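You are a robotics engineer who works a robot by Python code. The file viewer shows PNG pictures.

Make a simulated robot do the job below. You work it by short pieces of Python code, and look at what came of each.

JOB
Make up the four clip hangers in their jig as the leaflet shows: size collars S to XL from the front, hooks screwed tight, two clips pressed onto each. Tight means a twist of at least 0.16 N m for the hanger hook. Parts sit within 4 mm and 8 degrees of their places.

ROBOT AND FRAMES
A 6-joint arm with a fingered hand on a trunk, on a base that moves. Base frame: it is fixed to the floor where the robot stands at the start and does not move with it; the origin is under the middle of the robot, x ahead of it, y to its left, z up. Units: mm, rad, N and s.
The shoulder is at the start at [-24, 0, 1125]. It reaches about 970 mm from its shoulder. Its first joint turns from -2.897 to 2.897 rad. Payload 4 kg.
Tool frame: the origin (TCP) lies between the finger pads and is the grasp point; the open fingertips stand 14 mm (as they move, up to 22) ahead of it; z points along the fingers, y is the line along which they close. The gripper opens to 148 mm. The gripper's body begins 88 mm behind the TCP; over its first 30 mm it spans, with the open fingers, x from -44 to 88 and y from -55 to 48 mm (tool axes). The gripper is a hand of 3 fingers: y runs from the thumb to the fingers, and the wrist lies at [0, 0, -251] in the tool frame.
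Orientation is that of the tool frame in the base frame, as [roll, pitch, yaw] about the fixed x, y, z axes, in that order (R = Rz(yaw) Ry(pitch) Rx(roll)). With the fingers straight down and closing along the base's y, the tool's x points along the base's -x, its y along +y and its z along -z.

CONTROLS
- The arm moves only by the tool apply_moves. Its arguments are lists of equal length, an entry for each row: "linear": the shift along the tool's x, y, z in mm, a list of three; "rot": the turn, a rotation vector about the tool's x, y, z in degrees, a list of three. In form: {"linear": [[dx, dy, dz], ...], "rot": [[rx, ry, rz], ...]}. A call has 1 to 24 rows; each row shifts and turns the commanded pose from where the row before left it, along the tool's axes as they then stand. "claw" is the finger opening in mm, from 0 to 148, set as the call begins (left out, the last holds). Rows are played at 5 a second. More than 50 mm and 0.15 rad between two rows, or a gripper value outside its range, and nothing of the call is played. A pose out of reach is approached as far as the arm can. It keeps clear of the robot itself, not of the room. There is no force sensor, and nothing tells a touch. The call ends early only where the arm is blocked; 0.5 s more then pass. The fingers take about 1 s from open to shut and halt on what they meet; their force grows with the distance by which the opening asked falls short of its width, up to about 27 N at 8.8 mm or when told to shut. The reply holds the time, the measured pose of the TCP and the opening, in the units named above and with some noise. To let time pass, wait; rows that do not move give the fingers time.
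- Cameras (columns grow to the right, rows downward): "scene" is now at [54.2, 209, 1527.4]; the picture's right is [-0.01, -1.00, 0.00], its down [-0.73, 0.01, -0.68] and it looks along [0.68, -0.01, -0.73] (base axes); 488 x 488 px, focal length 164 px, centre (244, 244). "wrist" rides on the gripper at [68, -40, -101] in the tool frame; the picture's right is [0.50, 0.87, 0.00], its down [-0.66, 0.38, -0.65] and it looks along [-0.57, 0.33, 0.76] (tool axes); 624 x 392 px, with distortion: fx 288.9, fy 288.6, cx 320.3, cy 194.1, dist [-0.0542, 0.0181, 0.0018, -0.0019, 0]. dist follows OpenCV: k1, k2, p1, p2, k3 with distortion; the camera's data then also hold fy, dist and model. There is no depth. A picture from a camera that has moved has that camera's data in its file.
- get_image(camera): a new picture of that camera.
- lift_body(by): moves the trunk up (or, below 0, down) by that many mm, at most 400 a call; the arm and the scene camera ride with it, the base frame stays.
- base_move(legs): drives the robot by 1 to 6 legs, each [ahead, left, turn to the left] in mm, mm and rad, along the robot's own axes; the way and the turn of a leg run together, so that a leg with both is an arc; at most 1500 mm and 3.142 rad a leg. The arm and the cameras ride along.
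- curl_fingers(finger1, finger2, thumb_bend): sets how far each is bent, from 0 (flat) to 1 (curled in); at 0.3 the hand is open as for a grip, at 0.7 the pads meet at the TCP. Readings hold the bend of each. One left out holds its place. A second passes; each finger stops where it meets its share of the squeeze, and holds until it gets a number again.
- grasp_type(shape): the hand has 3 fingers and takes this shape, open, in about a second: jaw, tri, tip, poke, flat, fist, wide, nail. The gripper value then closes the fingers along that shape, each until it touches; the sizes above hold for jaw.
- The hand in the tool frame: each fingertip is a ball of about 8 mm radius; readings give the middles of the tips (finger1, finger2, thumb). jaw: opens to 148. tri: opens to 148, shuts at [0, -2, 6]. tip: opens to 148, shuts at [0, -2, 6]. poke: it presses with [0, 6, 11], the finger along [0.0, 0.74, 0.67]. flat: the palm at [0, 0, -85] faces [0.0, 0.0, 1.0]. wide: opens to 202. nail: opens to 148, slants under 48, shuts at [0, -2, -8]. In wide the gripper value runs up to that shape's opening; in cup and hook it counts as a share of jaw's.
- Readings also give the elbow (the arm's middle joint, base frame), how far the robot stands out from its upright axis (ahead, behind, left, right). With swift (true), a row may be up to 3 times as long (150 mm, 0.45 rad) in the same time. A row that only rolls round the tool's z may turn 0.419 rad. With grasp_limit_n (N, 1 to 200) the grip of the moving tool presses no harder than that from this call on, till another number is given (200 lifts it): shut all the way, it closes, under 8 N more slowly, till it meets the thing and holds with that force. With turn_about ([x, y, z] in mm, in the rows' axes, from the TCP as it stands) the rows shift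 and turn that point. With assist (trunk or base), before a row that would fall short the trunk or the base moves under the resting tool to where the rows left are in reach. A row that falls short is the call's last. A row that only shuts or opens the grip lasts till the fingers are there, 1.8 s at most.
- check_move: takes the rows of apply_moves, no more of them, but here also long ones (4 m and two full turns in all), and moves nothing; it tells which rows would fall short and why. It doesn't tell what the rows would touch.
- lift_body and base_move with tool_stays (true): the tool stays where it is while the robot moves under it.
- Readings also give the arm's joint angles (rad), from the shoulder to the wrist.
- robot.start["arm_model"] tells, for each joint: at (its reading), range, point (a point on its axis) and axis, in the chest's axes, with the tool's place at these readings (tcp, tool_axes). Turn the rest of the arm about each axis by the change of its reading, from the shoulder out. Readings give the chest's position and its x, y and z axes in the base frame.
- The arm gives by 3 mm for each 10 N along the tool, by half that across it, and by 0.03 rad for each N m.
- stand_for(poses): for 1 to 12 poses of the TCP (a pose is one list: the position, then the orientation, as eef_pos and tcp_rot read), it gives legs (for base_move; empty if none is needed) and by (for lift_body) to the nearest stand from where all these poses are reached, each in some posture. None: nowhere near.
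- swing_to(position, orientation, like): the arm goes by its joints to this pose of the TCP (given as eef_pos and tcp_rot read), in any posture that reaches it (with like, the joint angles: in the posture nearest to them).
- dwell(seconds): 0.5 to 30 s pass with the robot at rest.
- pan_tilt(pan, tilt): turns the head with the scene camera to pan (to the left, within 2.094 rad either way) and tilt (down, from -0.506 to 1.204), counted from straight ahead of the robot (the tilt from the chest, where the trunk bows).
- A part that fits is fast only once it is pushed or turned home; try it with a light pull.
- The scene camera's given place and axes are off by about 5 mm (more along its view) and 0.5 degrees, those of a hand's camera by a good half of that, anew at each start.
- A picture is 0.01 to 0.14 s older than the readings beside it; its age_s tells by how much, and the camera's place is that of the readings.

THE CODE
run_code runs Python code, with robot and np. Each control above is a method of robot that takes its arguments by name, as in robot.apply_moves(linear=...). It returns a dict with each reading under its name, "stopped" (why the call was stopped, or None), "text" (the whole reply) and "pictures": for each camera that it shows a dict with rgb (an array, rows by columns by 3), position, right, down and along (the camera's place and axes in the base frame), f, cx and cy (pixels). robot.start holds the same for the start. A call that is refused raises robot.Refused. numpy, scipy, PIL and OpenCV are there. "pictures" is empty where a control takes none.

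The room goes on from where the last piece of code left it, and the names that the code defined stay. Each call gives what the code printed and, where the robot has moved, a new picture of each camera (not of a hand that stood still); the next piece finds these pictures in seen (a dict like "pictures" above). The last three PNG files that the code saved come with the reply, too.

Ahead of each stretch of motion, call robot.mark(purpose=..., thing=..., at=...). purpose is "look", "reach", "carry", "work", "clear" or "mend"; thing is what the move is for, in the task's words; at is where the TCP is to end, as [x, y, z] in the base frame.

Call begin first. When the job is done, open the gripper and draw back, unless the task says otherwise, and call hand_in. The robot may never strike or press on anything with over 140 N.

Request:
begin()

```text
The code runs in /workdir/runs/start0.
clock: 0.0
eef_pos: [370.9, 280.4, 1135.7]
tcp_rot: [3.141, 0.001, 3.141]
grip_width: 148.2
shape: jaw
bend: [0.3, 0.3, 0.3]
fingertips: [[70.7, 41.4, 5.7], [-71.1, 40.6, 6.0], [0.0, -82.3, 5.8]]
joint angles: [-0.665, 0.197, 0.0, 1.627, -0.087, 1.215, -0.881]
elbow: [109.6, 69.0, 1468.6]
trunk travel left (down, up): [-275.0, 42.0]
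robot x, y, heading: [-1.6, -2.0, 0.001]
stands out: [454.0, 278.0, 336.0, 260.0]
chest position: [-54.3, -0.3, 1129.5]
chest axes: [[0.9912, 0.0, -0.1322], [0.0, 1.0, 0.0], [0.1322, 0.0, 0.9912]]
head pan, tilt: [-0.012, 0.822]
at 0 s; pictures: scene, wrist
```

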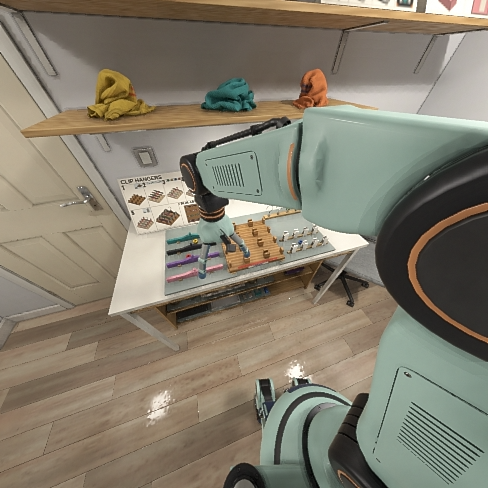

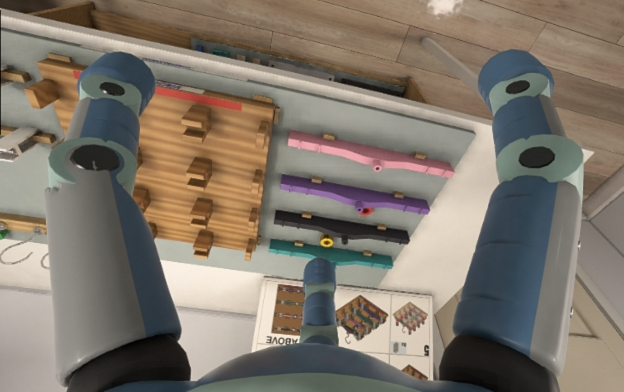

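```python
import numpy as np, cv2, json
from PIL import Image
print(robot.start.keys())
for k,v in robot.start.items():
    if k not in ('pictures','text'): print(k, v)
for c,p in robot.start['pictures'].items():
    print(c, {k:(v if k!='rgb' else v.shape) for k,v in p.items()})
def crop(p, box, s, name):
    im=Image.fromarray(p['rgb'] if isinstance(p,dict) else p).crop(box)
    im=im.resize((int(im.width*s),int(im.height*s)),Image.LANCZOS); im.save(name)
P=robot.start['pictures']
crop(P['scene'],(100,150,380,330),5,'a.png')
crop(P['wrist'],(0,0,624,392),2.5,'b.png')
```

```text
dict_keys(['stopped', 'text', 'clock', 'eef_pos', 'tcp_rot', 'grip_width', 'shape', 'bend', 'fingertips', 'joint angles', 'elbow', 'trunk travel left (down, up)', 'robot x, y, heading', 'stands out', 'chest position', 'chest axes', 'head pan, tilt', 'pictures', 'arm_model'])
stopped None
clock 0.0
eef_pos [370.9, 280.4, 1135.7]
tcp_rot [3.141, 0.001, 3.141]
grip_width 148.2
shape jaw
bend [0.3, 0.3, 0.3]
fingertips [[70.7, 41.4, 5.7], [-71.1, 40.6, 6.0], [0.0, -82.3, 5.8]]
joint angles [-0.665, 0.197, 0.0, 1.627, -0.087, 1.215, -0.881]
elbow [109.6, 69.0, 1468.6]
trunk travel left (down, up) [-275.0, 42.0]
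robot x, y, heading [-1.6, -2.0, 0.001]
stands out [454.0, 278.0, 336.0, 260.0]
chest position [-54.3, -0.3, 1129.5]
chest axes [[0.9912, 0.0, -0.1322], [0.0, 1.0, 0.0], [0.1322, 0.0, 0.9912]]
head pan, tilt [-0.012, 0.822]
arm_model {'at': [-0.6641, 0.19687, 0.0, 1.62612, -0.08692, 1.2151, -0.88069], 'range': [[-2.86234, 2.86234], [-1.46608, 2.05949], [0.0, 0.0], [0.03491, 2.56563], [-2.86234, 2.86234], [-2.00713, 2.00713], [-3.00197, 3.00197]], 'point': [[30.0, 0.0, -167.5], [30.0, 0.0, 0.0], [47.3, 13.6, 110.1], [117.1, 68.1, 359.7], [208.9, 140.0, 368.9], [388.1, 280.3, 310.3], [397.3, 280.3, 240.9]], 'axis': [[0.0, 0.0, -1.0], [-0.6163, 0.7875, 0.0], [0.0, 0.0, 0.0], [-0.6163, 0.7875, 0.0], [0.7626, 0.5968, -0.2496], [-0.6311, 0.7711, -0.0841], [0.1322, 0.0001, -0.9912]], 'slides': [False, False, False, False, False, False, False], 'tcp': [421.2, 280.3, 61.8], 'tool_axes': [[-0.9912, -0.0001, -0.1322], [-0.0001, 1.0, 0.0001], [0.1322, 0.0001, -0.9912]]}
scene {'position': array([  54.2,  209. , 1527.4]), 'right': array([-0.0125, -0.9999,  0.    ]), 'down': array([-0.7331,  0.0092, -0.6801]), 'along': array([ 0.6801, -0.0085, -0.7331]), 'f': 163.9, 'cx': 244.0, 'cy': 244.0, 'age_s': 0.037, 'rgb': (488, 488, 3)}
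wrist {'position': array([ 303.6,  241.7, 1236.3]), 'right': array([-5.005e-01,  8.657e-01,  6.000e-04]), 'down': array([0.655 , 0.3783, 0.6541]), 'along': array([ 0.566 ,  0.3277, -0.7565]), 'f': 288.9, 'cx': 320.3, 'cy': 194.1, 'fy': 288.6, 'dist': array([-0.0542,  0.0181,  0.0018, -0.0019,  0.    ]), 'model': 'radial', 'age_s': 0.028, 'rgb': (392, 624, 3)}
at 0 s; pictures: a.png, b.png
```

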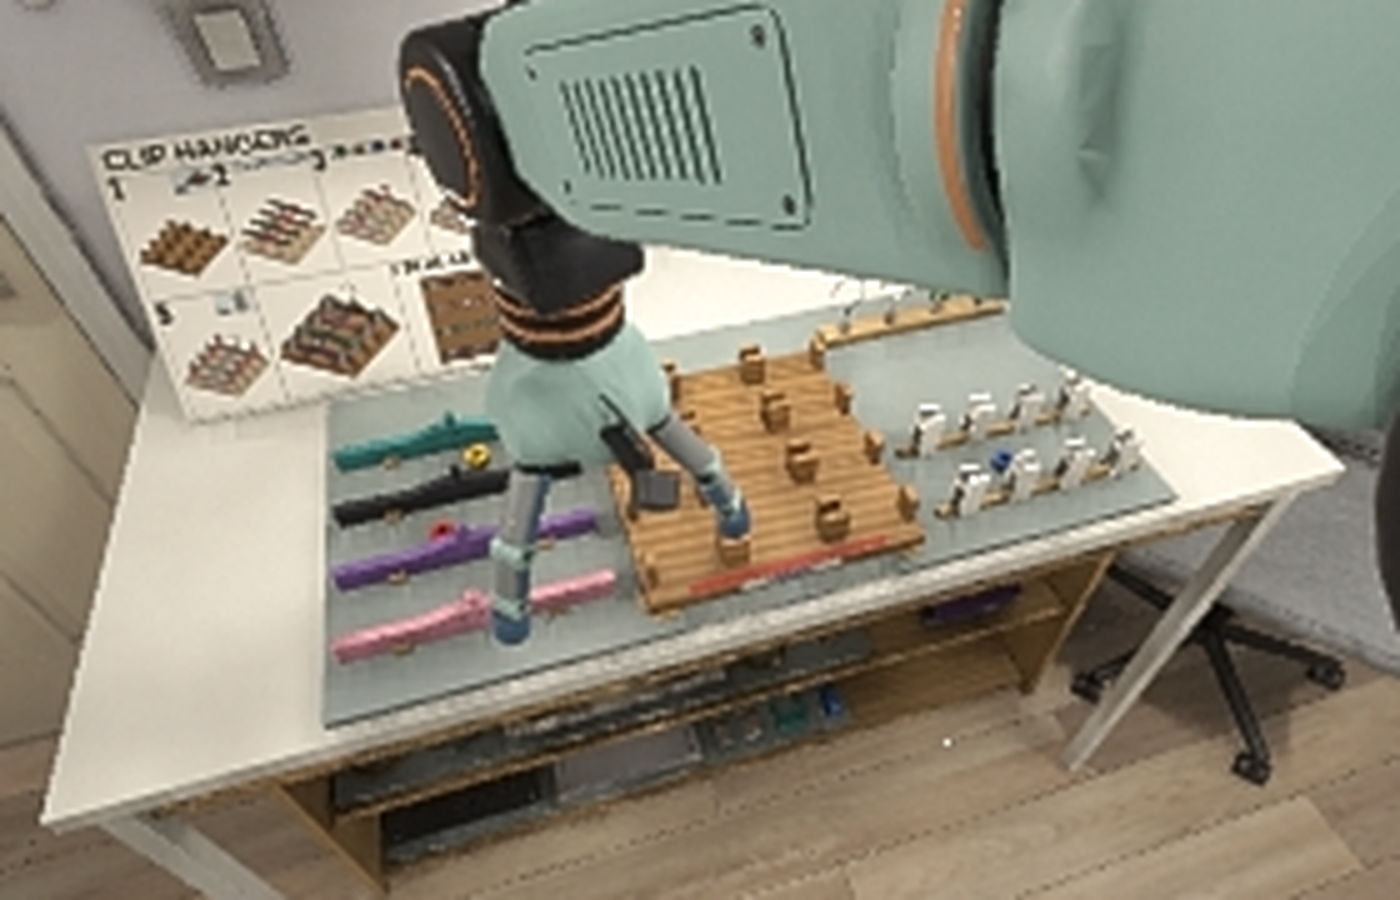

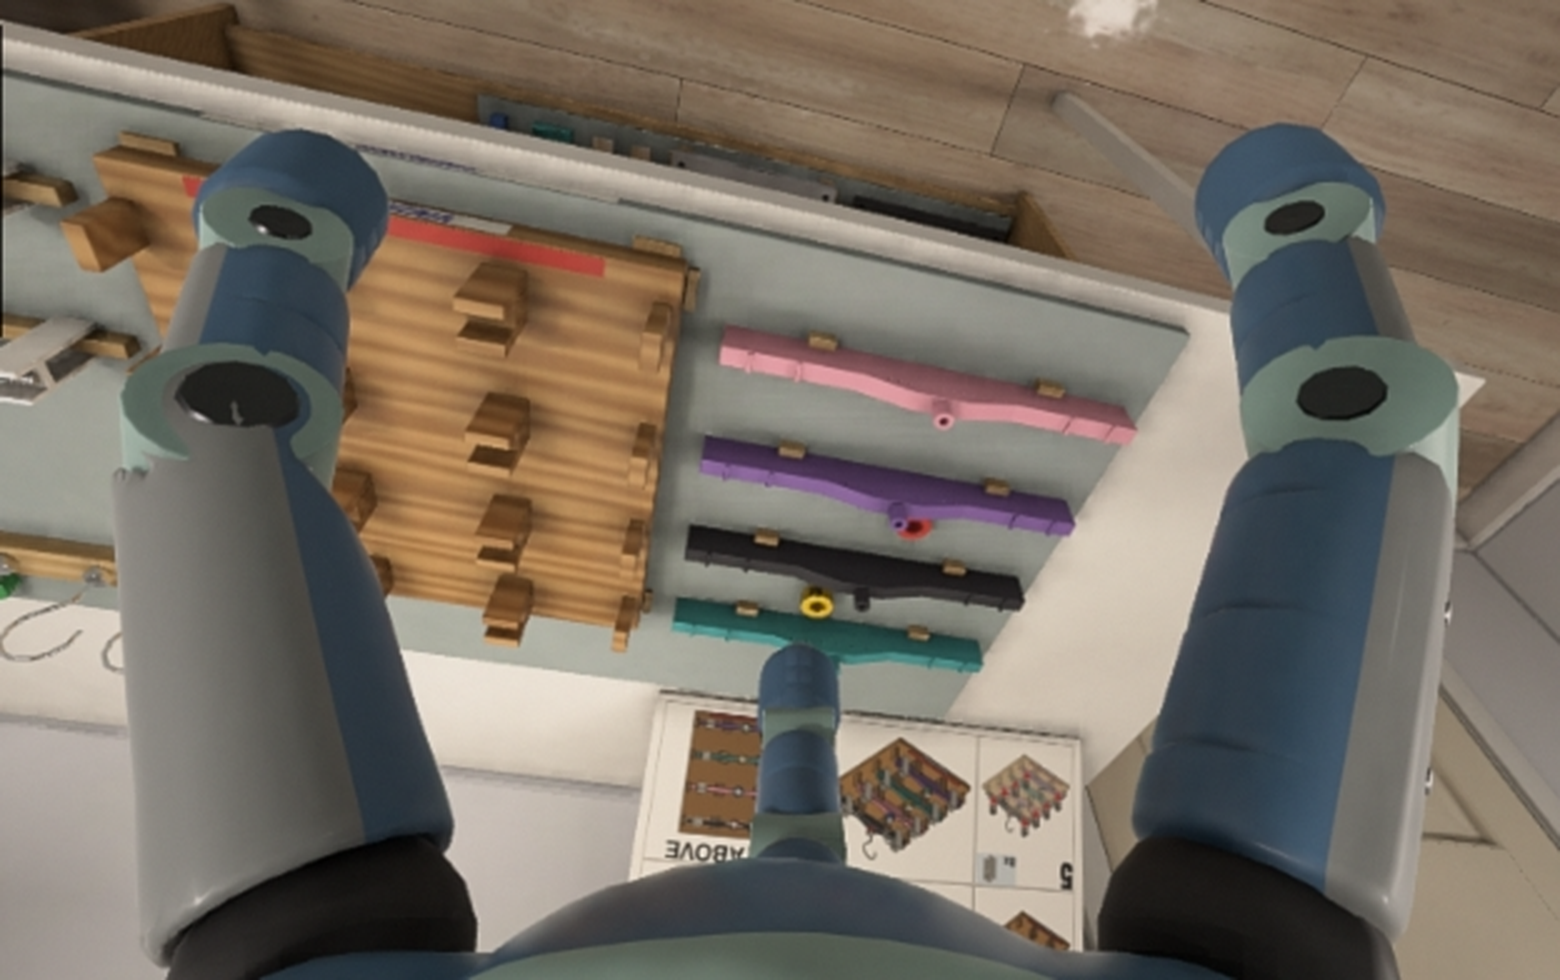

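```python
lib = r'''
import numpy as np, cv2, pickle, os
from PIL import Image, ImageDraw
from scipy.spatial.transform import Rotation as Rot
np.set_printoptions(precision=1, suppress=True, linewidth=160)
def camK(p):
    return np.array([[p['f'],0,p['cx']],[0,p.get('fy',p['f']),p['cy']],[0,0,1.]]), np.array(p.get('dist',np.zeros(5)),float)
def camR(p):
    M=np.array([p['right'],p['down'],p['along']],float).T
    U,S,V=np.linalg.svd(M); return U@V
def ray(p,uv):
    K,D=camK(p)
    x=cv2.undistortPointsIter(np.array([[uv]],float),K,D,None,None,(3,50,1e-9))[0,0]
    d=camR(p)@np.array([x[0],x[1],1.]); return np.array(p['position'],float), d/np.linalg.norm(d)
def onz(p,uv,z):
    o,d=ray(p,uv); return o+d*(z-o[2])/d[2]
def proj(p,X):
    K,D=camK(p); X=np.atleast_2d(np.array(X,float))
    Xc=(X-p['position'])@camR(p)
    uv,_=cv2.projectPoints(Xc,np.zeros(3),np.zeros(3),K,D); return uv[:,0]
def tri(*obs):
    A=np.zeros((3,3)); b=np.zeros(3); rs=[ray(p,uv) for p,uv in obs]
    for o,d in rs:
        M=np.eye(3)-np.outer(d,d); A+=M; b+=M@o
    X=np.linalg.solve(A,b)
    return X,[round(float(np.linalg.norm(np.cross(X-o,d))),1) for o,d in rs]
def crop(p, box, s, name, grid=0, pts=None, rot180=False, gamma=1.0):
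    a=p['rgb'] if isinstance(p,dict) else p
    if gamma!=1.0: a=(255*(np.asarray(a,float)/255)**gamma)
    im=Image.fromarray(np.clip(a,0,255).astype(np.uint8)).crop(box)
    im=im.resize((int(im.width*s),int(im.height*s)),Image.BICUBIC)
    d=ImageDraw.Draw(im)
    if grid:
        for u in range((box[0]//grid+1)*grid,box[2],grid):
            x=(u+.5-box[0])*s; d.line([(x,0),(x,10)],fill=(255,255,0)); d.text((x+2,10),str(u),fill=(255,255,0))
            for v in range((box[1]//grid+1)*grid,box[3],grid):
                y=(v+.5-box[1])*s; d.line([(x-2,y),(x+2,y)],fill=(0,255,255)); d.line([(x,y-2),(x,y+2)],fill=(0,255,255))
        for v in range((box[1]//grid+1)*grid,box[3],grid):
            y=(v+.5-box[1])*s; d.line([(0,y),(10,y)],fill=(255,255,0)); d.text((12,y-5),str(v),fill=(255,255,0))
    if pts is not None:
        for u,v in pts:
            x=(u+.5-box[0])*s; y=(v+.5-box[1])*s
            d.ellipse([x-2,y-2,x+2,y+2],outline=(255,0,0))
    if rot180: im=im.rotate(180)
    im.save(name)
'''
open('lib.py','w').write(lib); exec(lib)
def snap(cam,n=4):
    ps=[robot.get_image(camera=cam) for i in range(n)]
    ps=[q['pictures'][cam] if 'pictures' in q else q for q in ps]
    p=dict(ps[-1]); p['rgb']=np.mean([q['rgb'].astype(float) for q in ps],0)
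    for k in ('position','right','down','along'): p[k]=np.mean([q[k] for q in ps],0)
    return p
r=robot.get_image(camera='scene'); print(r.keys()); print(r['text'])
S0=snap('scene',8); W0=snap('wrist',6)
crop(S0,(150,190,350,310),8,'a.png',grid=10)
crop(W0,(200,70,500,300),5,'b.png',grid=20)
```

```text
dict_keys(['stopped', 'text', 'taken', 'pictures'])
taken
at 0 s; pictures: a.png, b.png
```

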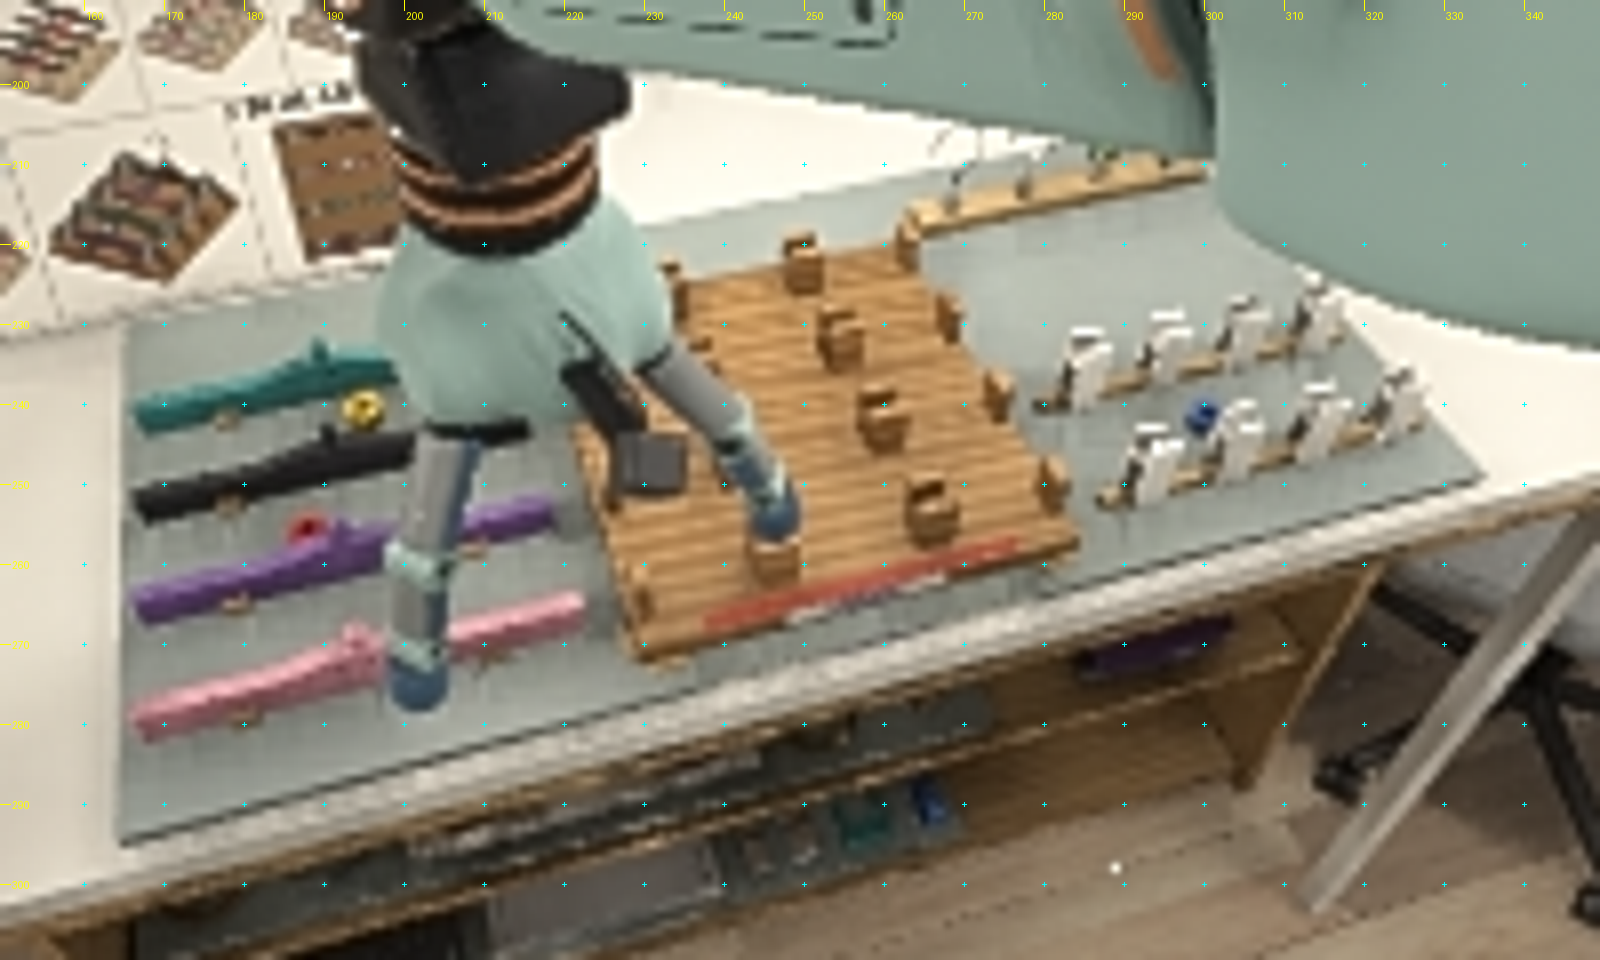

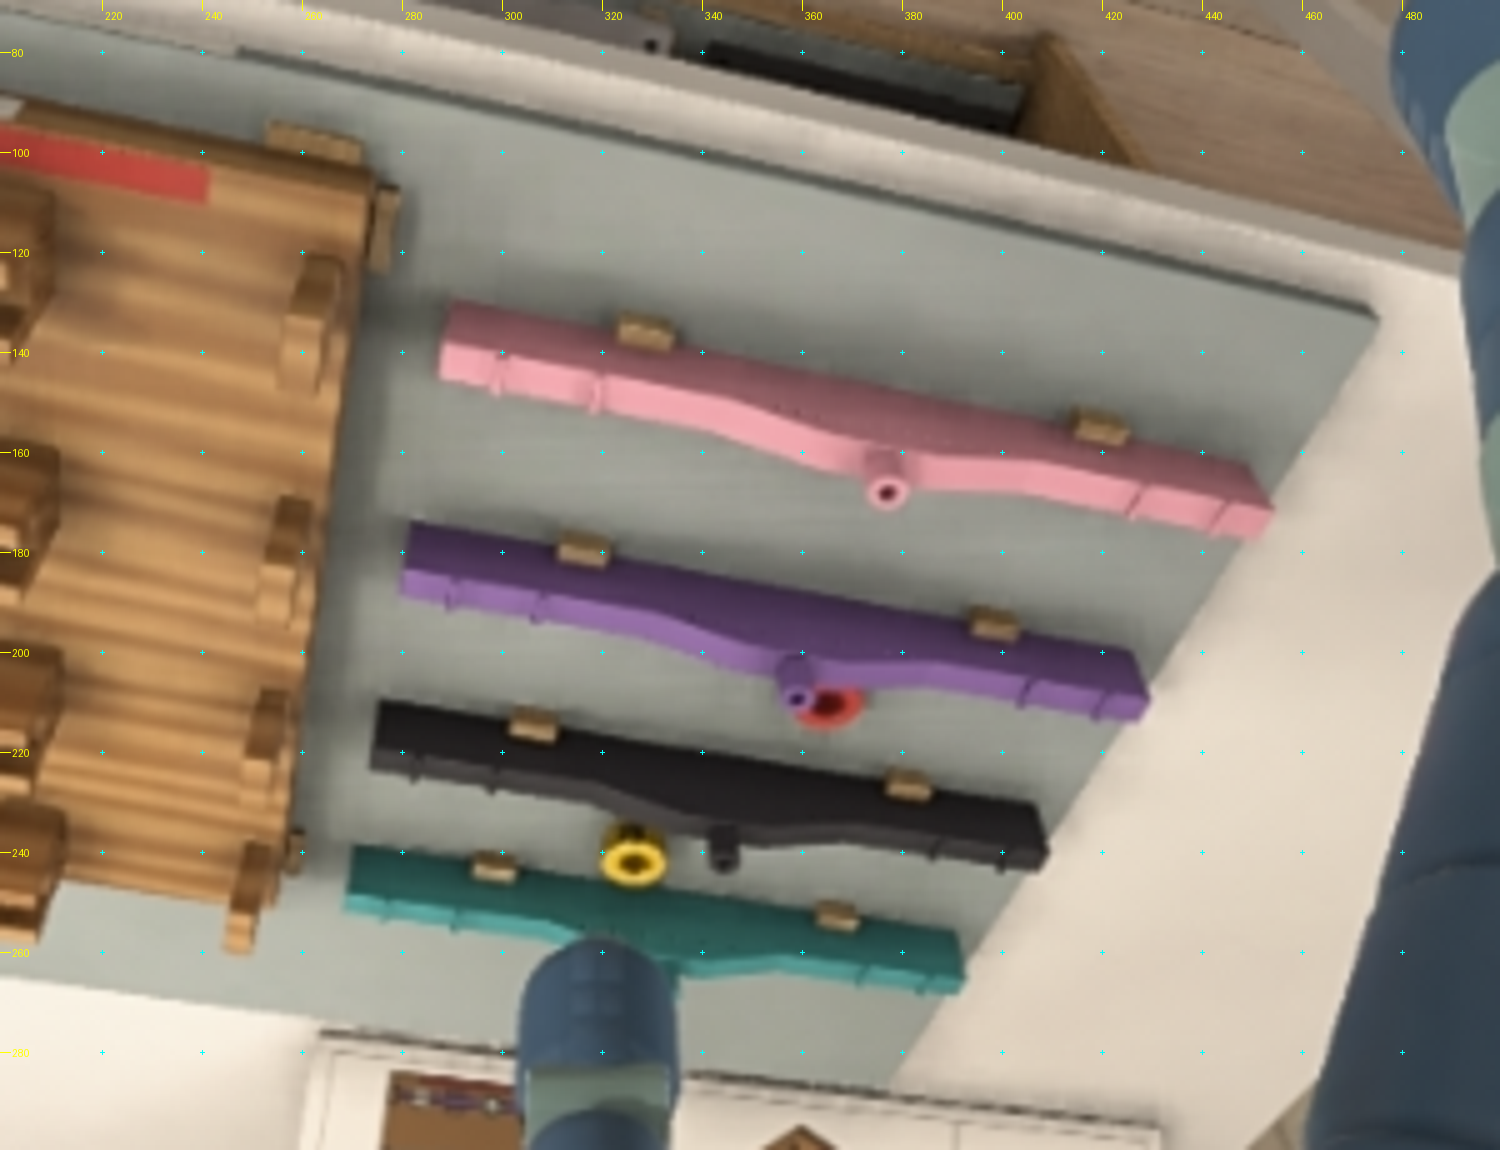

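```python
print('mat corner',tri((S0,(164.5,294.8)),(W0,(475,133))))
print('yellow',tri((S0,(194.7,240)),(W0,(326.3,242))))
print('pink boss',tri((S0,(194,268)),(W0,(377,168))))
print('black boss',tri((S0,(190.5,242.3)),(W0,(344.5,242))))
print('pink left end',tri((S0,(166,278.5)),(W0,(452.5,174))))
print('teal left end',tri((S0,(166,240)),(W0,(392,267))))
print('jig FL',tri((S0,(229,271)),(W0,(273,108))))
for z in (740,780,820):
    print(z,[onz(S0,uv,z) for uv in [(164.5,294.8),(335,249),(164.5,229),(110,313),(368,243)]])
crop(S0,(110,165,215,240),14,'a.png')
crop(W0,(245,270,445,392),7,'b.png',rot180=True)
```

```text
mat corner (array([367.2, 535.8, 875.5]), [4.8, 4.8])
yellow (array([696.4, 479.3, 862.3]), [6.6, 6.6])
pink boss (array([457.7, 416.3, 937.2]), [5.1, 5.1])
black boss (array([630.6, 476.7, 911.9]), [7.2, 7.2])
pink left end (array([427.6, 539.1, 903. ]), [5.5, 5.5])
teal left end (array([669.8, 621.7, 890.5]), [7.2, 7.2])
jig FL (array([443.2, 265.7, 941.1]), [1.9, 1.9])
740 [array([437. , 608.9, 740. ]), array([ 733.9, -379.5,  740. ]), array([938.3, 767.3, 740. ]), array([349. , 836.9, 740. ]), array([ 783.4, -617.4,  740. ])]
780 [array([417.6, 588.6, 780. ]), array([ 699.4, -349.6,  780. ]), array([893.3, 738.9, 780. ]), array([334., 805., 780.]), array([ 746.3, -575.4,  780. ])]
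820 [array([398.1, 568.3, 820. ]), array([ 664.8, -319.7,  820. ]), array([848.4, 710.6, 820. ]), array([319.1, 773.1, 820. ]), array([ 709.3, -533.4,  820. ])]
at 0 s; pictures: a.png, b.png
```

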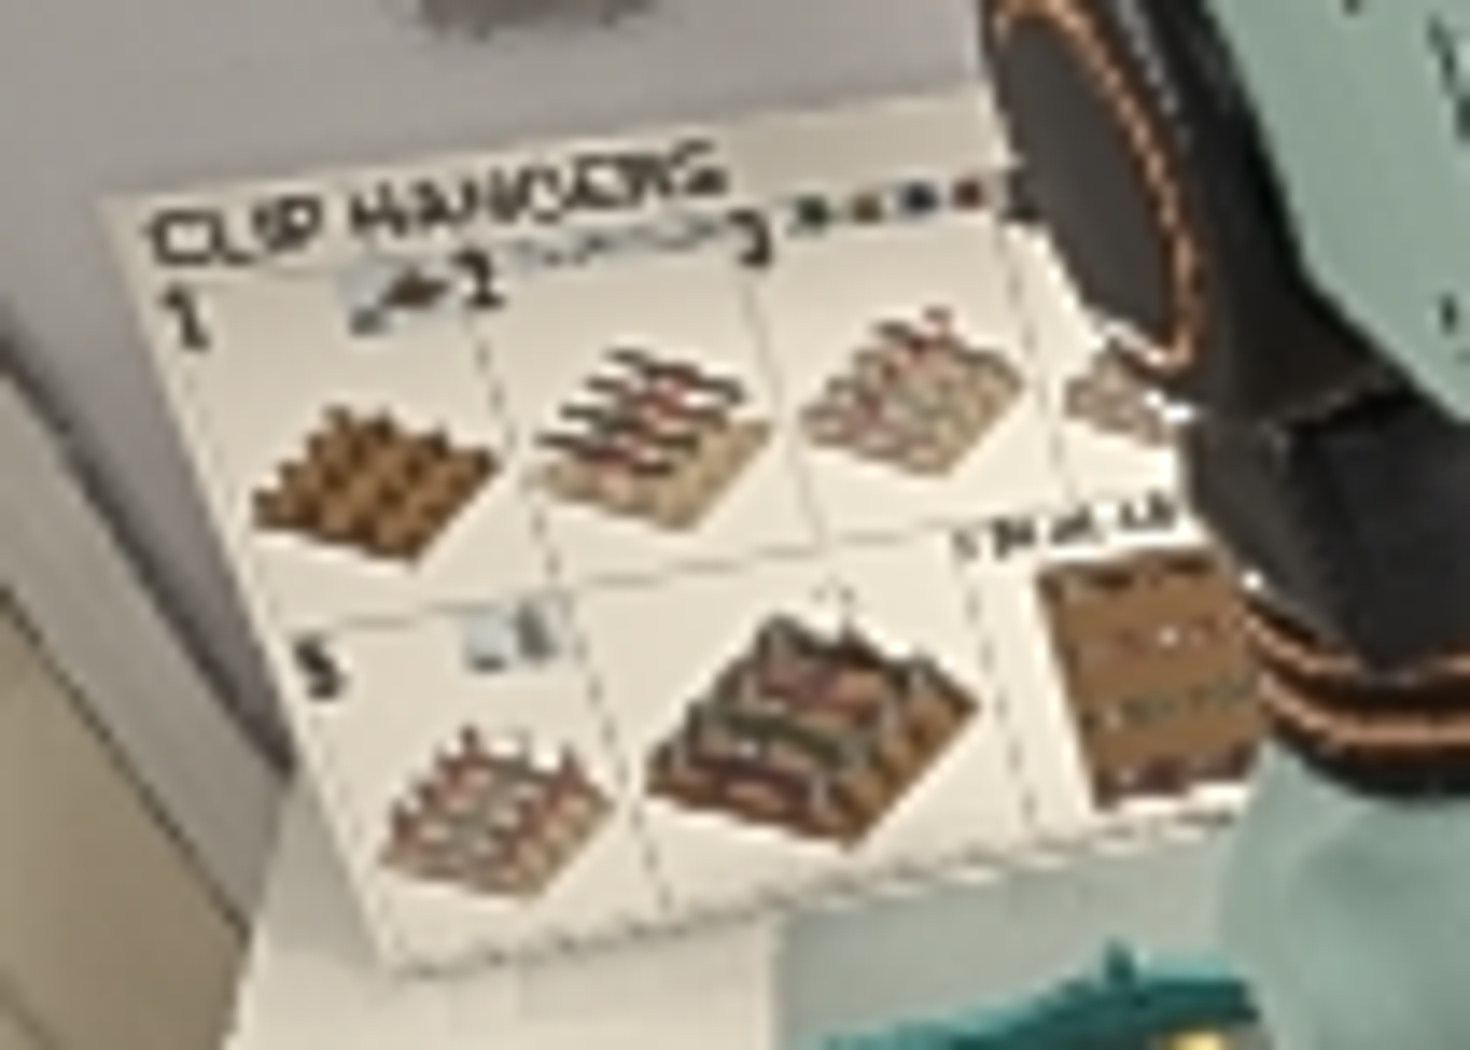

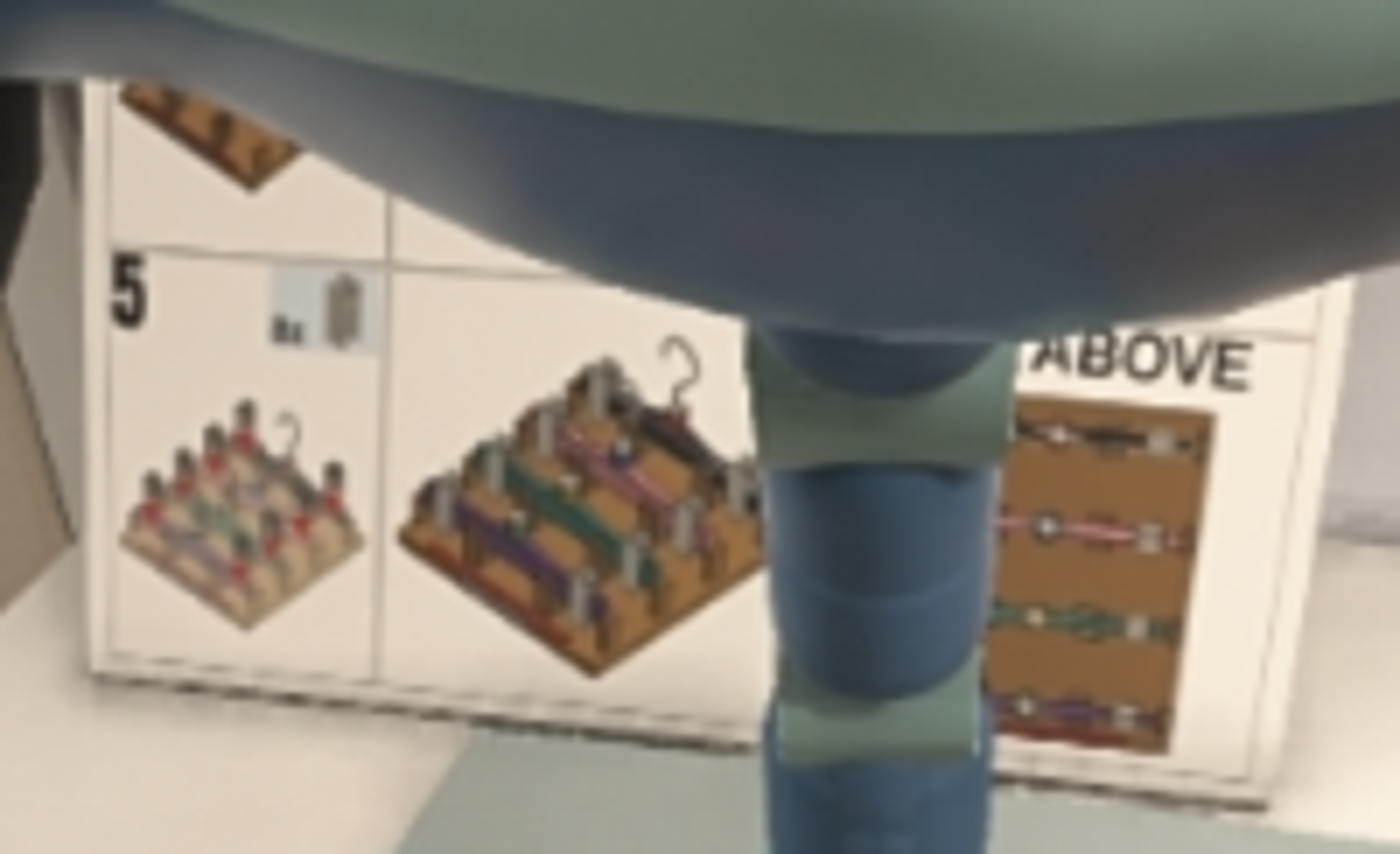

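```python
crop(S0,(0,0,488,488),3,'a.png',grid=20)
def rect(p,z,c,ang,size,res,name=None):
    # top view: up = direction ang, right = to the right
    f=np.array([np.cos(ang),np.sin(ang),0]); l=np.array([-f[1],f[0],0])
    w,h=int(size[0]/res),int(size[1]/res)
    jj,ii=np.meshgrid(np.arange(w),np.arange(h))
    X=np.array([c[0],c[1],z])+((h/2-ii)*res)[...,None]*f+((w/2-jj)*res)[...,None]*l
    uv=proj(p,X.reshape(-1,3)).reshape(h,w,2).astype(np.float32)
    im=cv2.remap(p['rgb'].astype(np.float32),uv[...,0],uv[...,1],cv2.INTER_CUBIC)
    if name: Image.fromarray(np.clip(im,0,255).astype(np.uint8)).save(name)
    return im
a=rect(S0,885,(680,190),np.radians(17),(1300,800),1.)
b=rect(W0,885,(680,190),np.radians(17),(1300,800),1.)
Image.fromarray(np.clip(np.vstack([a,b]),0,255).astype(np.uint8)).save('b.png')
for uv in [(180,349),(314,303),(265,379),(300,378),(176,327),(305,288)]: print(uv,onz(S0,uv,0))
```

```text
(180, 349) [335.6 715.8   0. ]
(314, 303) [ 695.9 -466.1    0. ]
(265, 379) [142.4  56.6   0. ]
(300, 378) [ 144.8 -197.     0. ]
(176, 327) [499.3 791.6   0. ]
(305, 288) [ 852.5 -421.8    0. ]
at 0 s; pictures: a.png, b.png
```

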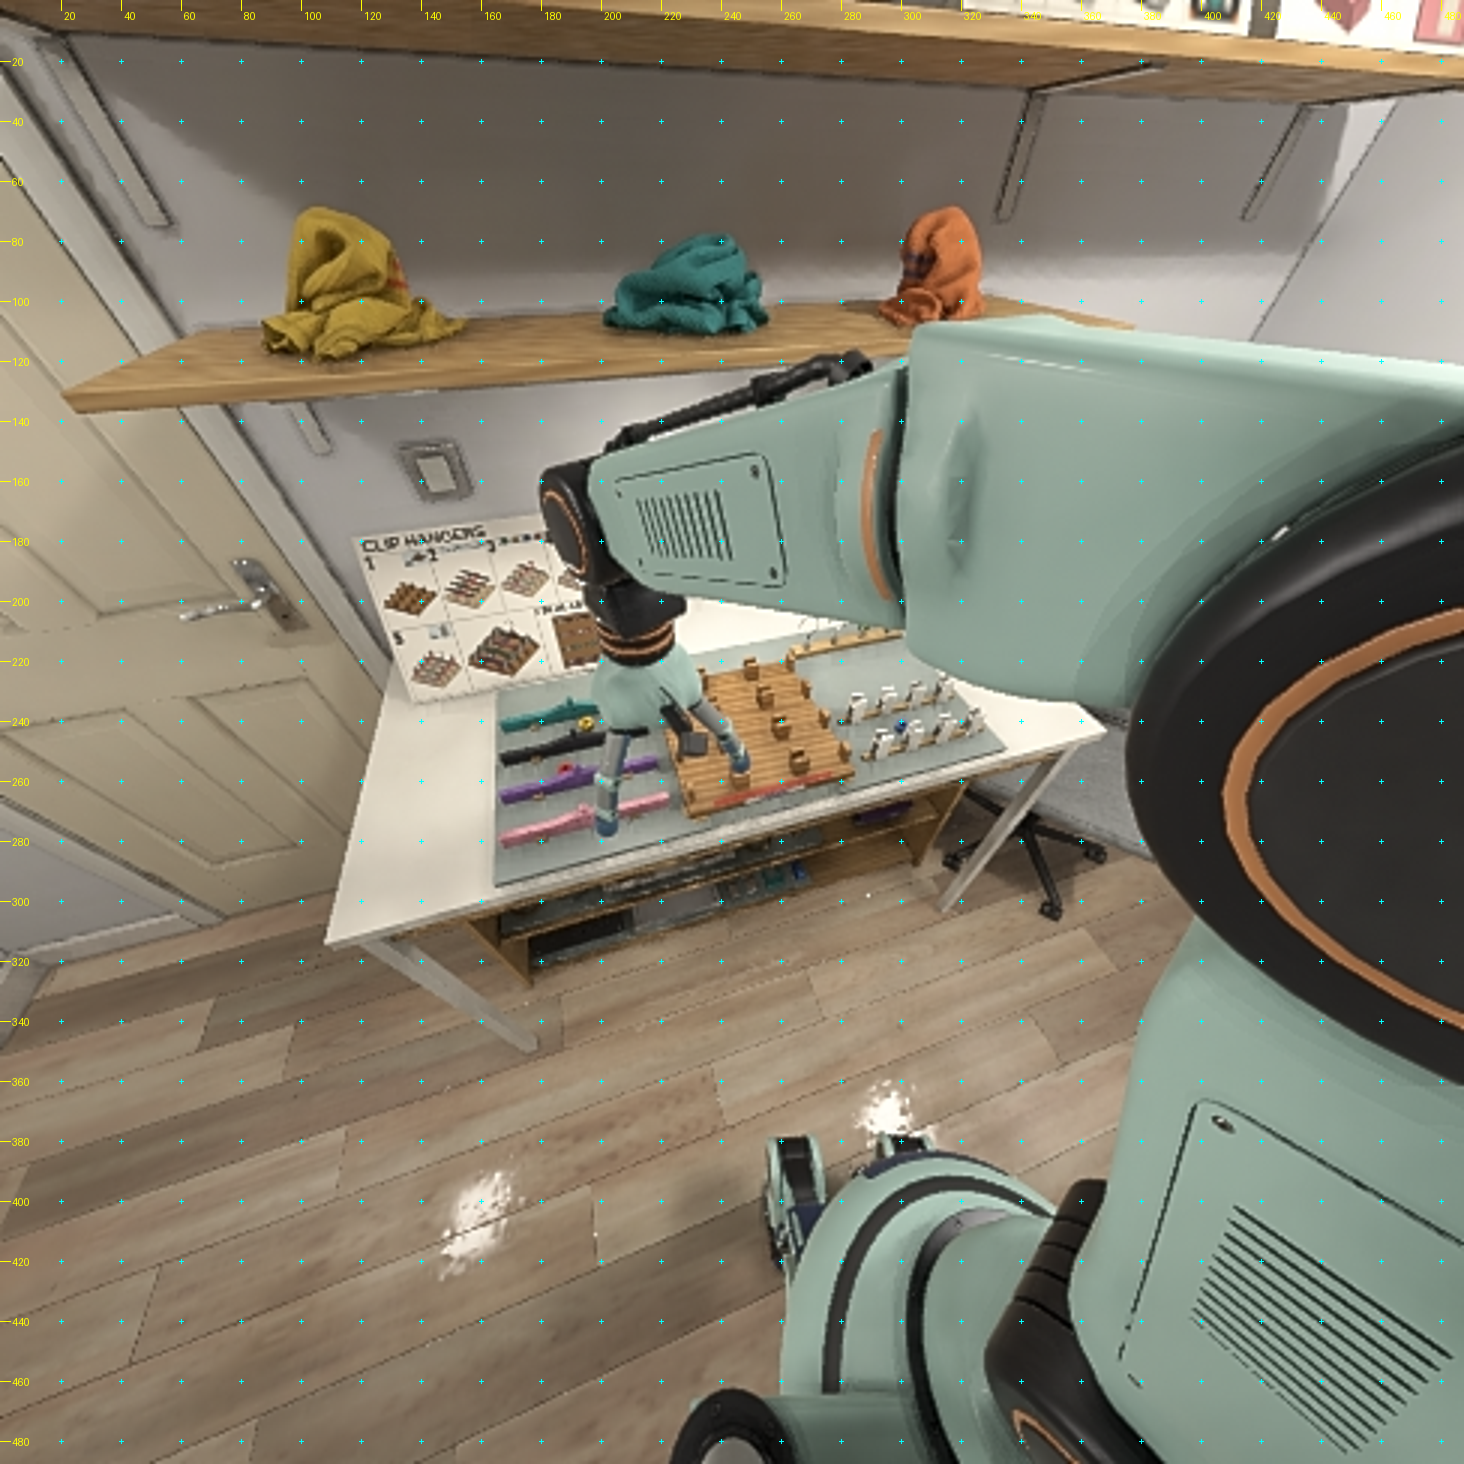

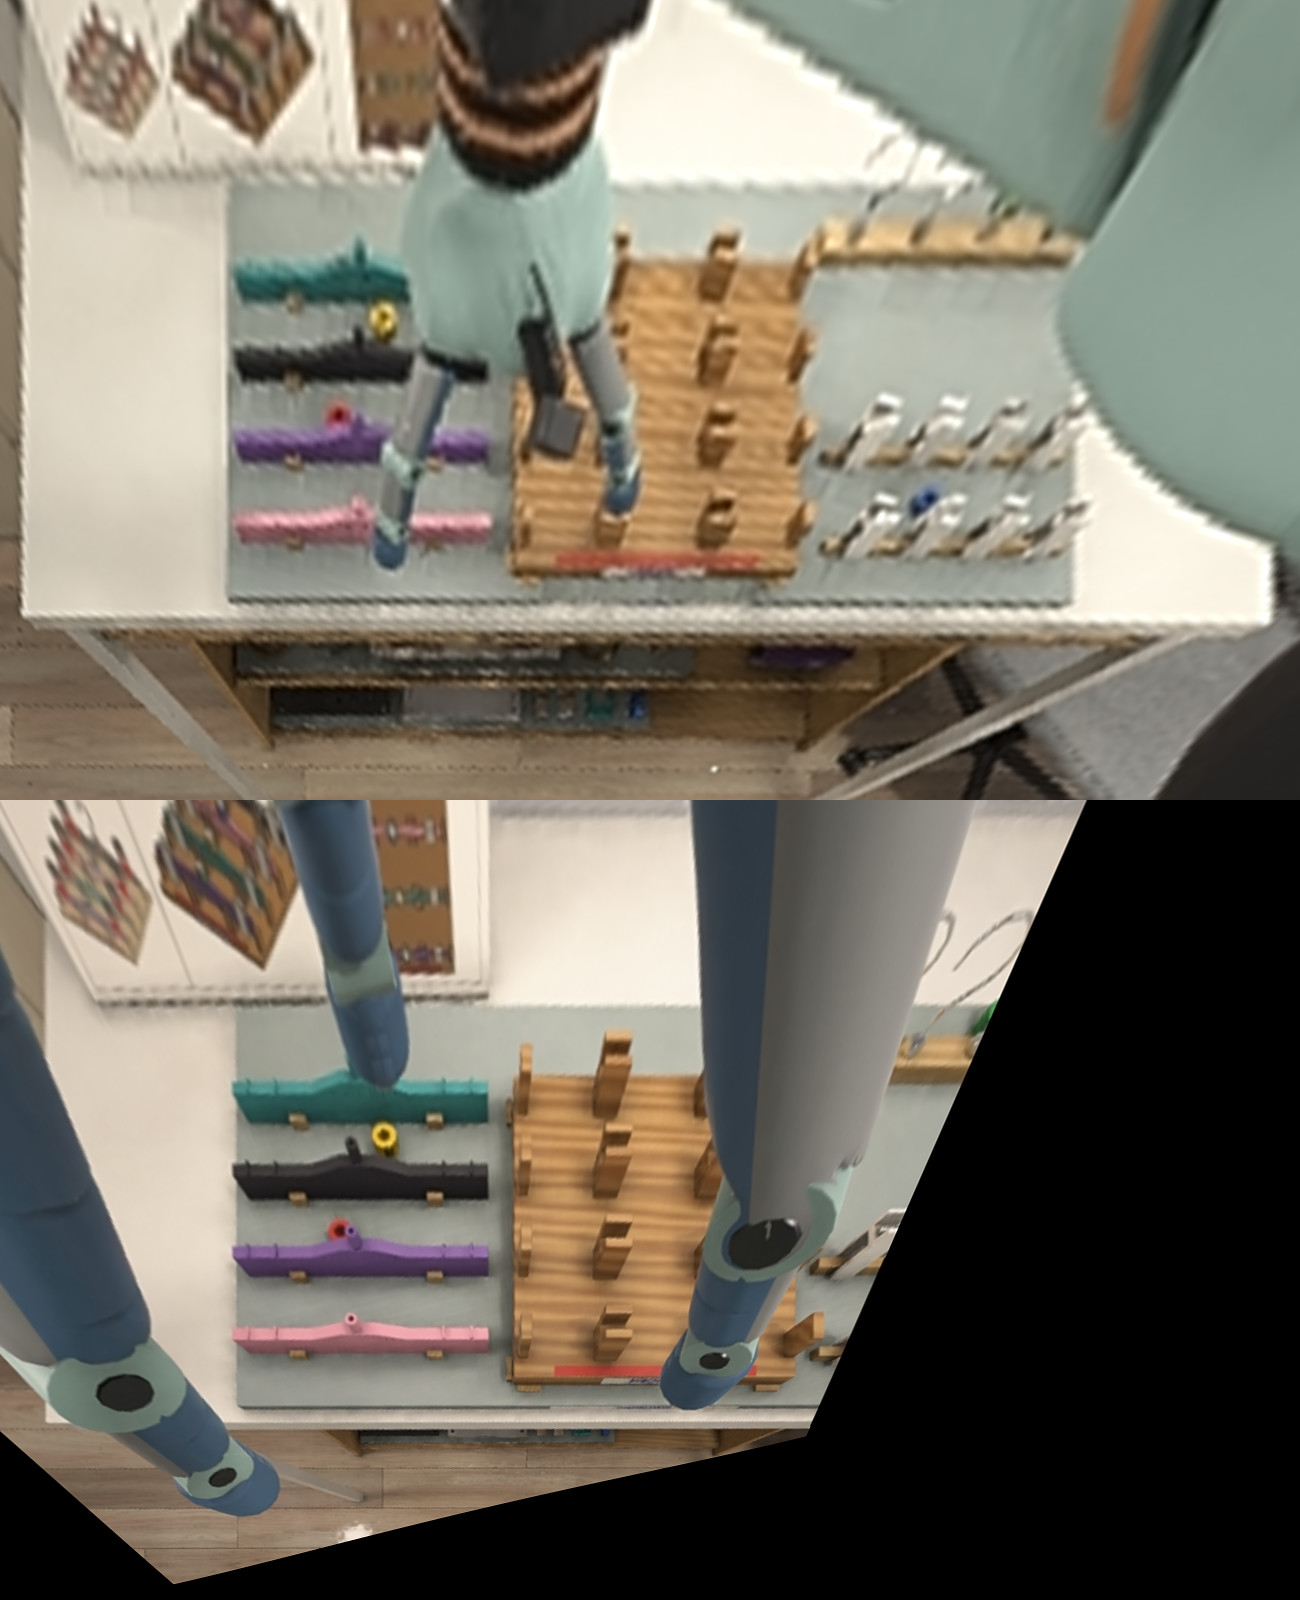

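```python
TH=np.radians(17.0)
RT=Rot.from_euler('z',TH).as_matrix()
def toT(X): return np.asarray(X,float)@RT
def frT(X): return np.asarray(X,float)@RT.T
def onu(p,uv,u):
    o,d=ray(p,uv); o=toT(o); d=toT(d); return o+d*(u-o[0])/d[0]
print('table back', toT(onz(W0,(200,310),880)), toT(onz(W0,(250,317),880)))
print('floor/wall', toT(onz(S0,(76,305),0)), toT(onz(S0,(0,330),0)))
for uw in (1060,1090,1120):
    A=onu(S0,(64,110),uw); print(uw,A, toT(onz(S0,(21,131),A[2])), toT(onz(S0,(180,125),A[2])), toT(onz(S0,(378,108),A[2])), 'bottom',onu(S0,(25,137),toT(onz(S0,(21,131),A[2]))[0]))
    B=onu(S0,(343,30),uw); print('  upper',B)
print('under shelf',toT(onz(S0,(176,327),0)),toT(onz(S0,(305,288),0)))
print('legs',toT(onz(S0,(180,349),0)),toT(onz(S0,(314,303),0)))
for z in (0,100,200): print('feet',onz(S0,(265,379),z),onz(S0,(300,378),z))
for z in (700,800,900,1000): print('waist',z,onz(S0,(305,383),z),onz(S0,(330,385),z))
print(robot.check_move(linear=[[0,0,100]],rot=[[0,0,0]])['text'])
```

```text
table back [1109.9    2.   880. ] [1116.9  129.   880. ]
floor/wall [1196.9 1504.3    0. ] [1142.2 2045.3    0. ]
1060 [1060.   584.5 1419.4] [ 743.7  566.3 1419.4] [ 687.6  185.4 1419.4] [ 738.9 -565.  1419.4] bottom [ 743.7  568.3 1406.7]
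  upper [1060. -555. 1634.]
1090 [1090.   597.2 1416. ] [ 763.7  578.4 1416. ] [ 705.8  185.4 1416. ] [ 758.7 -588.7 1416. ] bottom [ 763.7  580.5 1402.8]
  upper [1090.  -578.4 1637.4]
1120 [1120.   609.9 1412.6] [ 783.7  590.5 1412.6] [ 724.   185.5 1412.6] [ 778.6 -612.5 1412.6] bottom [ 783.7  592.7 1399. ]
  upper [1120.  -601.8 1640.8]
under shelf [709. 611.   0.] [ 691.9 -652.6    0. ]
legs [530.2 586.4   0. ] [ 529.2 -649.2    0. ]
feet [142.4  56.6   0. ] [ 144.8 -197.     0. ]
feet [136.6  66.6 100. ] [ 138.9 -170.4  100. ]
feet [130.8  76.5 200. ] [ 132.9 -143.8  200. ]
waist 700 [ 88.1 -26.5 700. ] [  81.1 -120.7  700. ]
waist 800 [ 84.    1.9 800. ] [ 77.9 -80.9 800. ]
waist 900 [ 79.9  30.4 900. ] [ 74.6 -41.  900. ]
waist 1000 [  75.8   58.9 1000. ] [  71.3   -1.2 1000. ]
every row is in reach
fingertips at the last pose, as now bent (base frame): [[301.0, 321.0, 1029.0], [443.0, 321.0, 1029.0], [372.0, 198.0, 1029.0]]
at 0 s; pictures: scene, wrist
```

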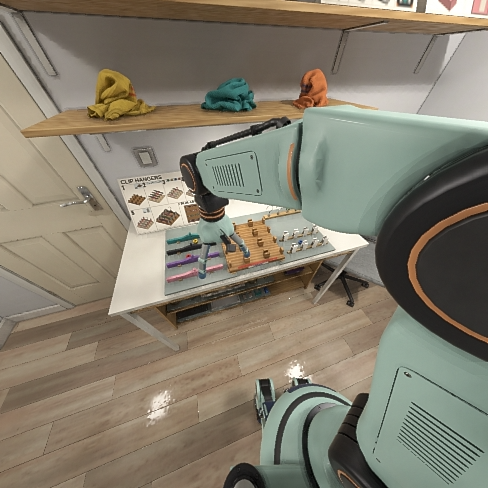

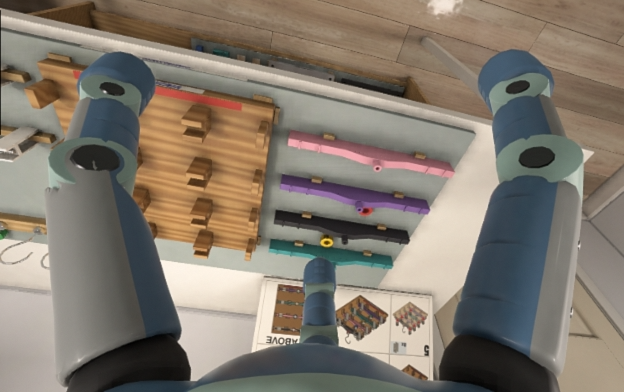

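```python
for i in range(5):
    q=robot.get_image(camera='wrist')['pictures']['wrist']; print(q['position'],np.round(q['along'],4).tolist(),np.round(q['right'],4).tolist())
AM=robot.start['arm_model']
from scipy.optimize import least_squares
def fk(q):
    R=np.eye(3); t=np.zeros(3); pts=[]
    for i in range(7):
        p=np.array(AM['point'][i]); a=np.array(AM['axis'][i])
        pts.append(R@p+t)
        if np.linalg.norm(a)==0: continue
        Ri=Rot.from_rotvec(a/np.linalg.norm(a)*(q[i]-AM['at'][i])).as_matrix()
        t=t+R@(p-Ri@p); R=R@Ri
    return R@np.array(AM['tcp'])+t, R@np.array(AM['tool_axes']).T, pts
def ik(pos,R,st,q0=None):
    C=np.array(st['chest axes']).T; c=np.array(st['chest position'])
    pl=C.T@(pos-c); Rl=C.T@R
    q0=np.array(st['joint angles'] if q0 is None else q0,float)
    def f(x):
        q=np.insert(x,2,0); p,Rr,_=fk(q)
        return np.r_[p-pl,200*Rot.from_matrix(Rr.T@Rl).as_rotvec()]
    s=least_squares(f,np.delete(q0,2)); q=np.insert(s.x,2,0)
    pts=[C@p+c for p in fk(q)[2]]
    return q,np.linalg.norm(s.fun),pts
def Rof(st): return Rot.from_euler('xyz',st['tcp_rot']).as_matrix()
ST=robot.start
print(ik(np.array(ST['eef_pos']),Rof(ST),ST))
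# tool orientation: fingers down, tool y at angle psi (deg, ccw from the bench's inward direction u)
def Rdown(psi):
    a=TH+np.radians(psi); y=np.array([np.cos(a),np.sin(a),0]); z=np.array([0,0,-1.]); return np.array([np.cross(y,z),y,z]).T
Rc=Rof(ST).T@camR(W0); tc=Rof(ST).T@(W0['position']-ST['eef_pos']); print(np.round(Rc.T,4).tolist(),tc)
def fake(u,v):
    R=RT; p=frT([u,v,0]); s=dict(robot.start)
    s['chest axes']=(R@np.array(robot.start['chest axes']).T).T; s['chest position']=p+R@np.array([-53,0,1129.5]); return s
for (su,sv) in [(290,-60),(260,-60)]:
  for P in [(635,273,910),(795,273,910),(555,-22,950),(810,-22,1060),(850,-410,960),(850,-410,1040),(880,-350,890),(560,-420,920)]:
    q,e,pts=ik(frT(P),Rdown(0),fake(su,sv),[0,.5,0,1.3,0,1.2,0]); print(P,np.round(q,2).tolist(),round(e,1),toT(pts[3]),toT(pts[5]))
```

```text
[ 303.6  241.7 1236.3] [0.566, 0.3277, -0.7565] [-0.5005, 0.8657, 0.0006]
[ 303.6  241.7 1236.3] [0.566, 0.3277, -0.7565] [-0.5005, 0.8657, 0.0006]
[ 303.6  241.7 1236.3] [0.566, 0.3277, -0.7565] [-0.5005, 0.8657, 0.0006]
[ 303.6  241.7 1236.3] [0.566, 0.3277, -0.7565] [-0.5005, 0.8657, 0.0006]
[ 303.6  241.7 1236.3] [0.566, 0.3277, -0.7565] [-0.5005, 0.8657, 0.0006]
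(array([-0.7,  0.2,  0. ,  1.6, -0.1,  1.2, -0.9]), np.float64(1.3465632676144217e-13), [array([-46.7,  -0.3, 959.5]), array([ -24.6,   -0.3, 1125.5]), array([   7. ,   13.2, 1232.4]), array([ 108.8,   67.6, 1470.8]), array([ 200.9,  139.7, 1467.9]), array([ 370.7,  280.3, 1386.4]), array([ 370.7,  280.3, 1316.4])])
[[0.501, 0.8654, -0.0006], [-0.6555, 0.3791, -0.6532], [-0.5651, 0.3276, 0.7572]] [  67.2  -38.7 -100.7]
(635, 273, 910) [-0.75, 0.53, 0.0, 1.84, -0.14, 0.68, 0.85] 0.0 [ 468.5   90.5 1405.3] [ 635.1  273.  1160.7]
(795, 273, 910) [-0.57, 0.8, 0.0, 1.27, -0.09, 0.97, 0.62] 0.0 [ 543.2   98.8 1325.4] [ 795.1  273.  1160.7]
(555, -22, 950) [-0.14, 0.03, 0.0, 2.5, -0.04, 0.48, 0.17] 0.0 [ 363.4  -53.5 1489.1] [ 555.1  -22.  1200.7]
(810, -22, 1060) [-0.07, 0.39, 0.0, 1.52, -0.01, 1.11, 0.08] 0.0 [ 485.   -47.1 1431.8] [ 810.   -22.  1310.7]
(850, -410, 960) [0.55, 0.92, 0.0, 0.87, 0.07, 1.25, -0.57] 0.0 [ 563.  -228.4 1285.1] [ 850.  -410.  1210.7]
(850, -410, 1040) [0.56, 0.87, 0.0, 0.73, 0.07, 1.43, -0.57] 0.0 [ 555.5 -225.5 1301.1] [ 850.  -410.  1290.7]
(880, -350, 890) [0.45, 0.99, 0.0, 0.92, 0.06, 1.11, -0.47] 0.0 [ 587.7 -203.9 1259.3] [ 880.  -350.  1140.7]
(560, -420, 920) [0.9, 0.46, 0.0, 1.95, 0.17, 0.65, -1.04] 0.0 [ 432.8 -218.4 1423.8] [ 560.  -420.  1170.7]
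(635, 273, 910) [-0.71, 0.57, 0.0, 1.75, -0.13, 0.73, 0.8] 0.0 [ 452.    91.7 1394.3] [ 635.1  273.  1160.7]
(795, 273, 910) [-0.55, 0.87, 0.0, 1.12, -0.08, 1.04, 0.58] 0.0 [ 527.8  100.9 1301.6] [ 795.   273.  1160.7]
(555, -22, 950) [-0.12, 0.08, 0.0, 2.41, -0.03, 0.51, 0.15] 0.0 [ 354.1  -51.5 1483. ] [ 555.1  -22.  1200.7]
(810, -22, 1060) [-0.07, 0.47, 0.0, 1.38, -0.01, 1.16, 0.07] 0.0 [ 478.7  -46.  1413.4] [ 810.   -22.  1310.7]
(850, -410, 960) [0.53, 1.05, 0.0, 0.59, 0.07, 1.39, -0.54] 0.0 [ 551.1 -234.3 1236.8] [ 850.  -410.  1210.7]
(850, -410, 1040) [0.54, 1.12, 0.0, 0.21, 0.07, 1.69, -0.53] 0.7 [ 554.9 -241.7 1211.3] [ 849.  -409.4 1290.6]
(880, -350, 890) [0.43, 1.11, 0.0, 0.66, 0.06, 1.25, -0.44] 0.0 [ 572.  -206.4 1213.9] [ 880.  -350.  1140.7]
(560, -420, 920) [0.85, 0.5, 0.0, 1.88, 0.16, 0.68, -0.97] 0.0 [ 415.9 -219.5 1415.5] [ 560.  -420.  1170.7]
at 0 s; pictures: none, as the robot has not moved
```

```python
from scipy.spatial.transform import Slerp
def rows_between(p0,R0,p1,R1,step=45,astep=0.14,n=None):
    rv=Rot.from_matrix(R0.T@R1).as_rotvec(); d=np.linalg.norm(p1-p0)
    if n is None: n=max(1,int(np.ceil(d/step-1e-9)),int(np.ceil(np.linalg.norm(rv)/astep-1e-9)))
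    return [(p0+(p1-p0)*k/n, R0@Rot.from_rotvec(rv*k/n).as_matrix()) for k in range(1,n+1)]
def to_rows(p,R,poses):
    L=[];A=[]
    for q,Q in poses:
        L.append((R.T@(q-p)).tolist()); A.append(np.degrees(Rot.from_matrix(R.T@Q).as_rotvec()).tolist()); p,R=q,Q
    return L,A
p0=np.array(ST['eef_pos']); R0=Rof(ST)
su,sv=275,-85
for P in [(635,273,910),(555,273,910),(555,273,1030),(795,273,910),(795,273,1020),(555,-22,950),(555,-110,950),(555,-22,1080),(810,-22,1060),(850,-410,960),(850,-410,1040),(880,-350,890),(560,-420,920)]:
    p1=np.array(P,float)-[su,sv,0]; R1=RT.T@Rdown(0)
    L,A=to_rows(p0,R0,[(p1,R1)])
    print(P,robot.check_move(linear=L,rot=A)['text'].split('\n')[0][:300])
```

```text
(635, 273, 910) every row is in reach
(555, 273, 910) every row is in reach
(555, 273, 1030) every row is in reach
(795, 273, 910) every row is in reach
(795, 273, 1020) every row is in reach
(555, -22, 950) every row is in reach
(555, -110, 950) every row is in reach
(555, -22, 1080) every row is in reach
(810, -22, 1060) every row is in reach
(850, -410, 960) every row is in reach
(850, -410, 1040) every row is in reach
(880, -350, 890) every row is in reach
(560, -420, 920) every row is in reach
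at 0 s; pictures: scene, wrist
```

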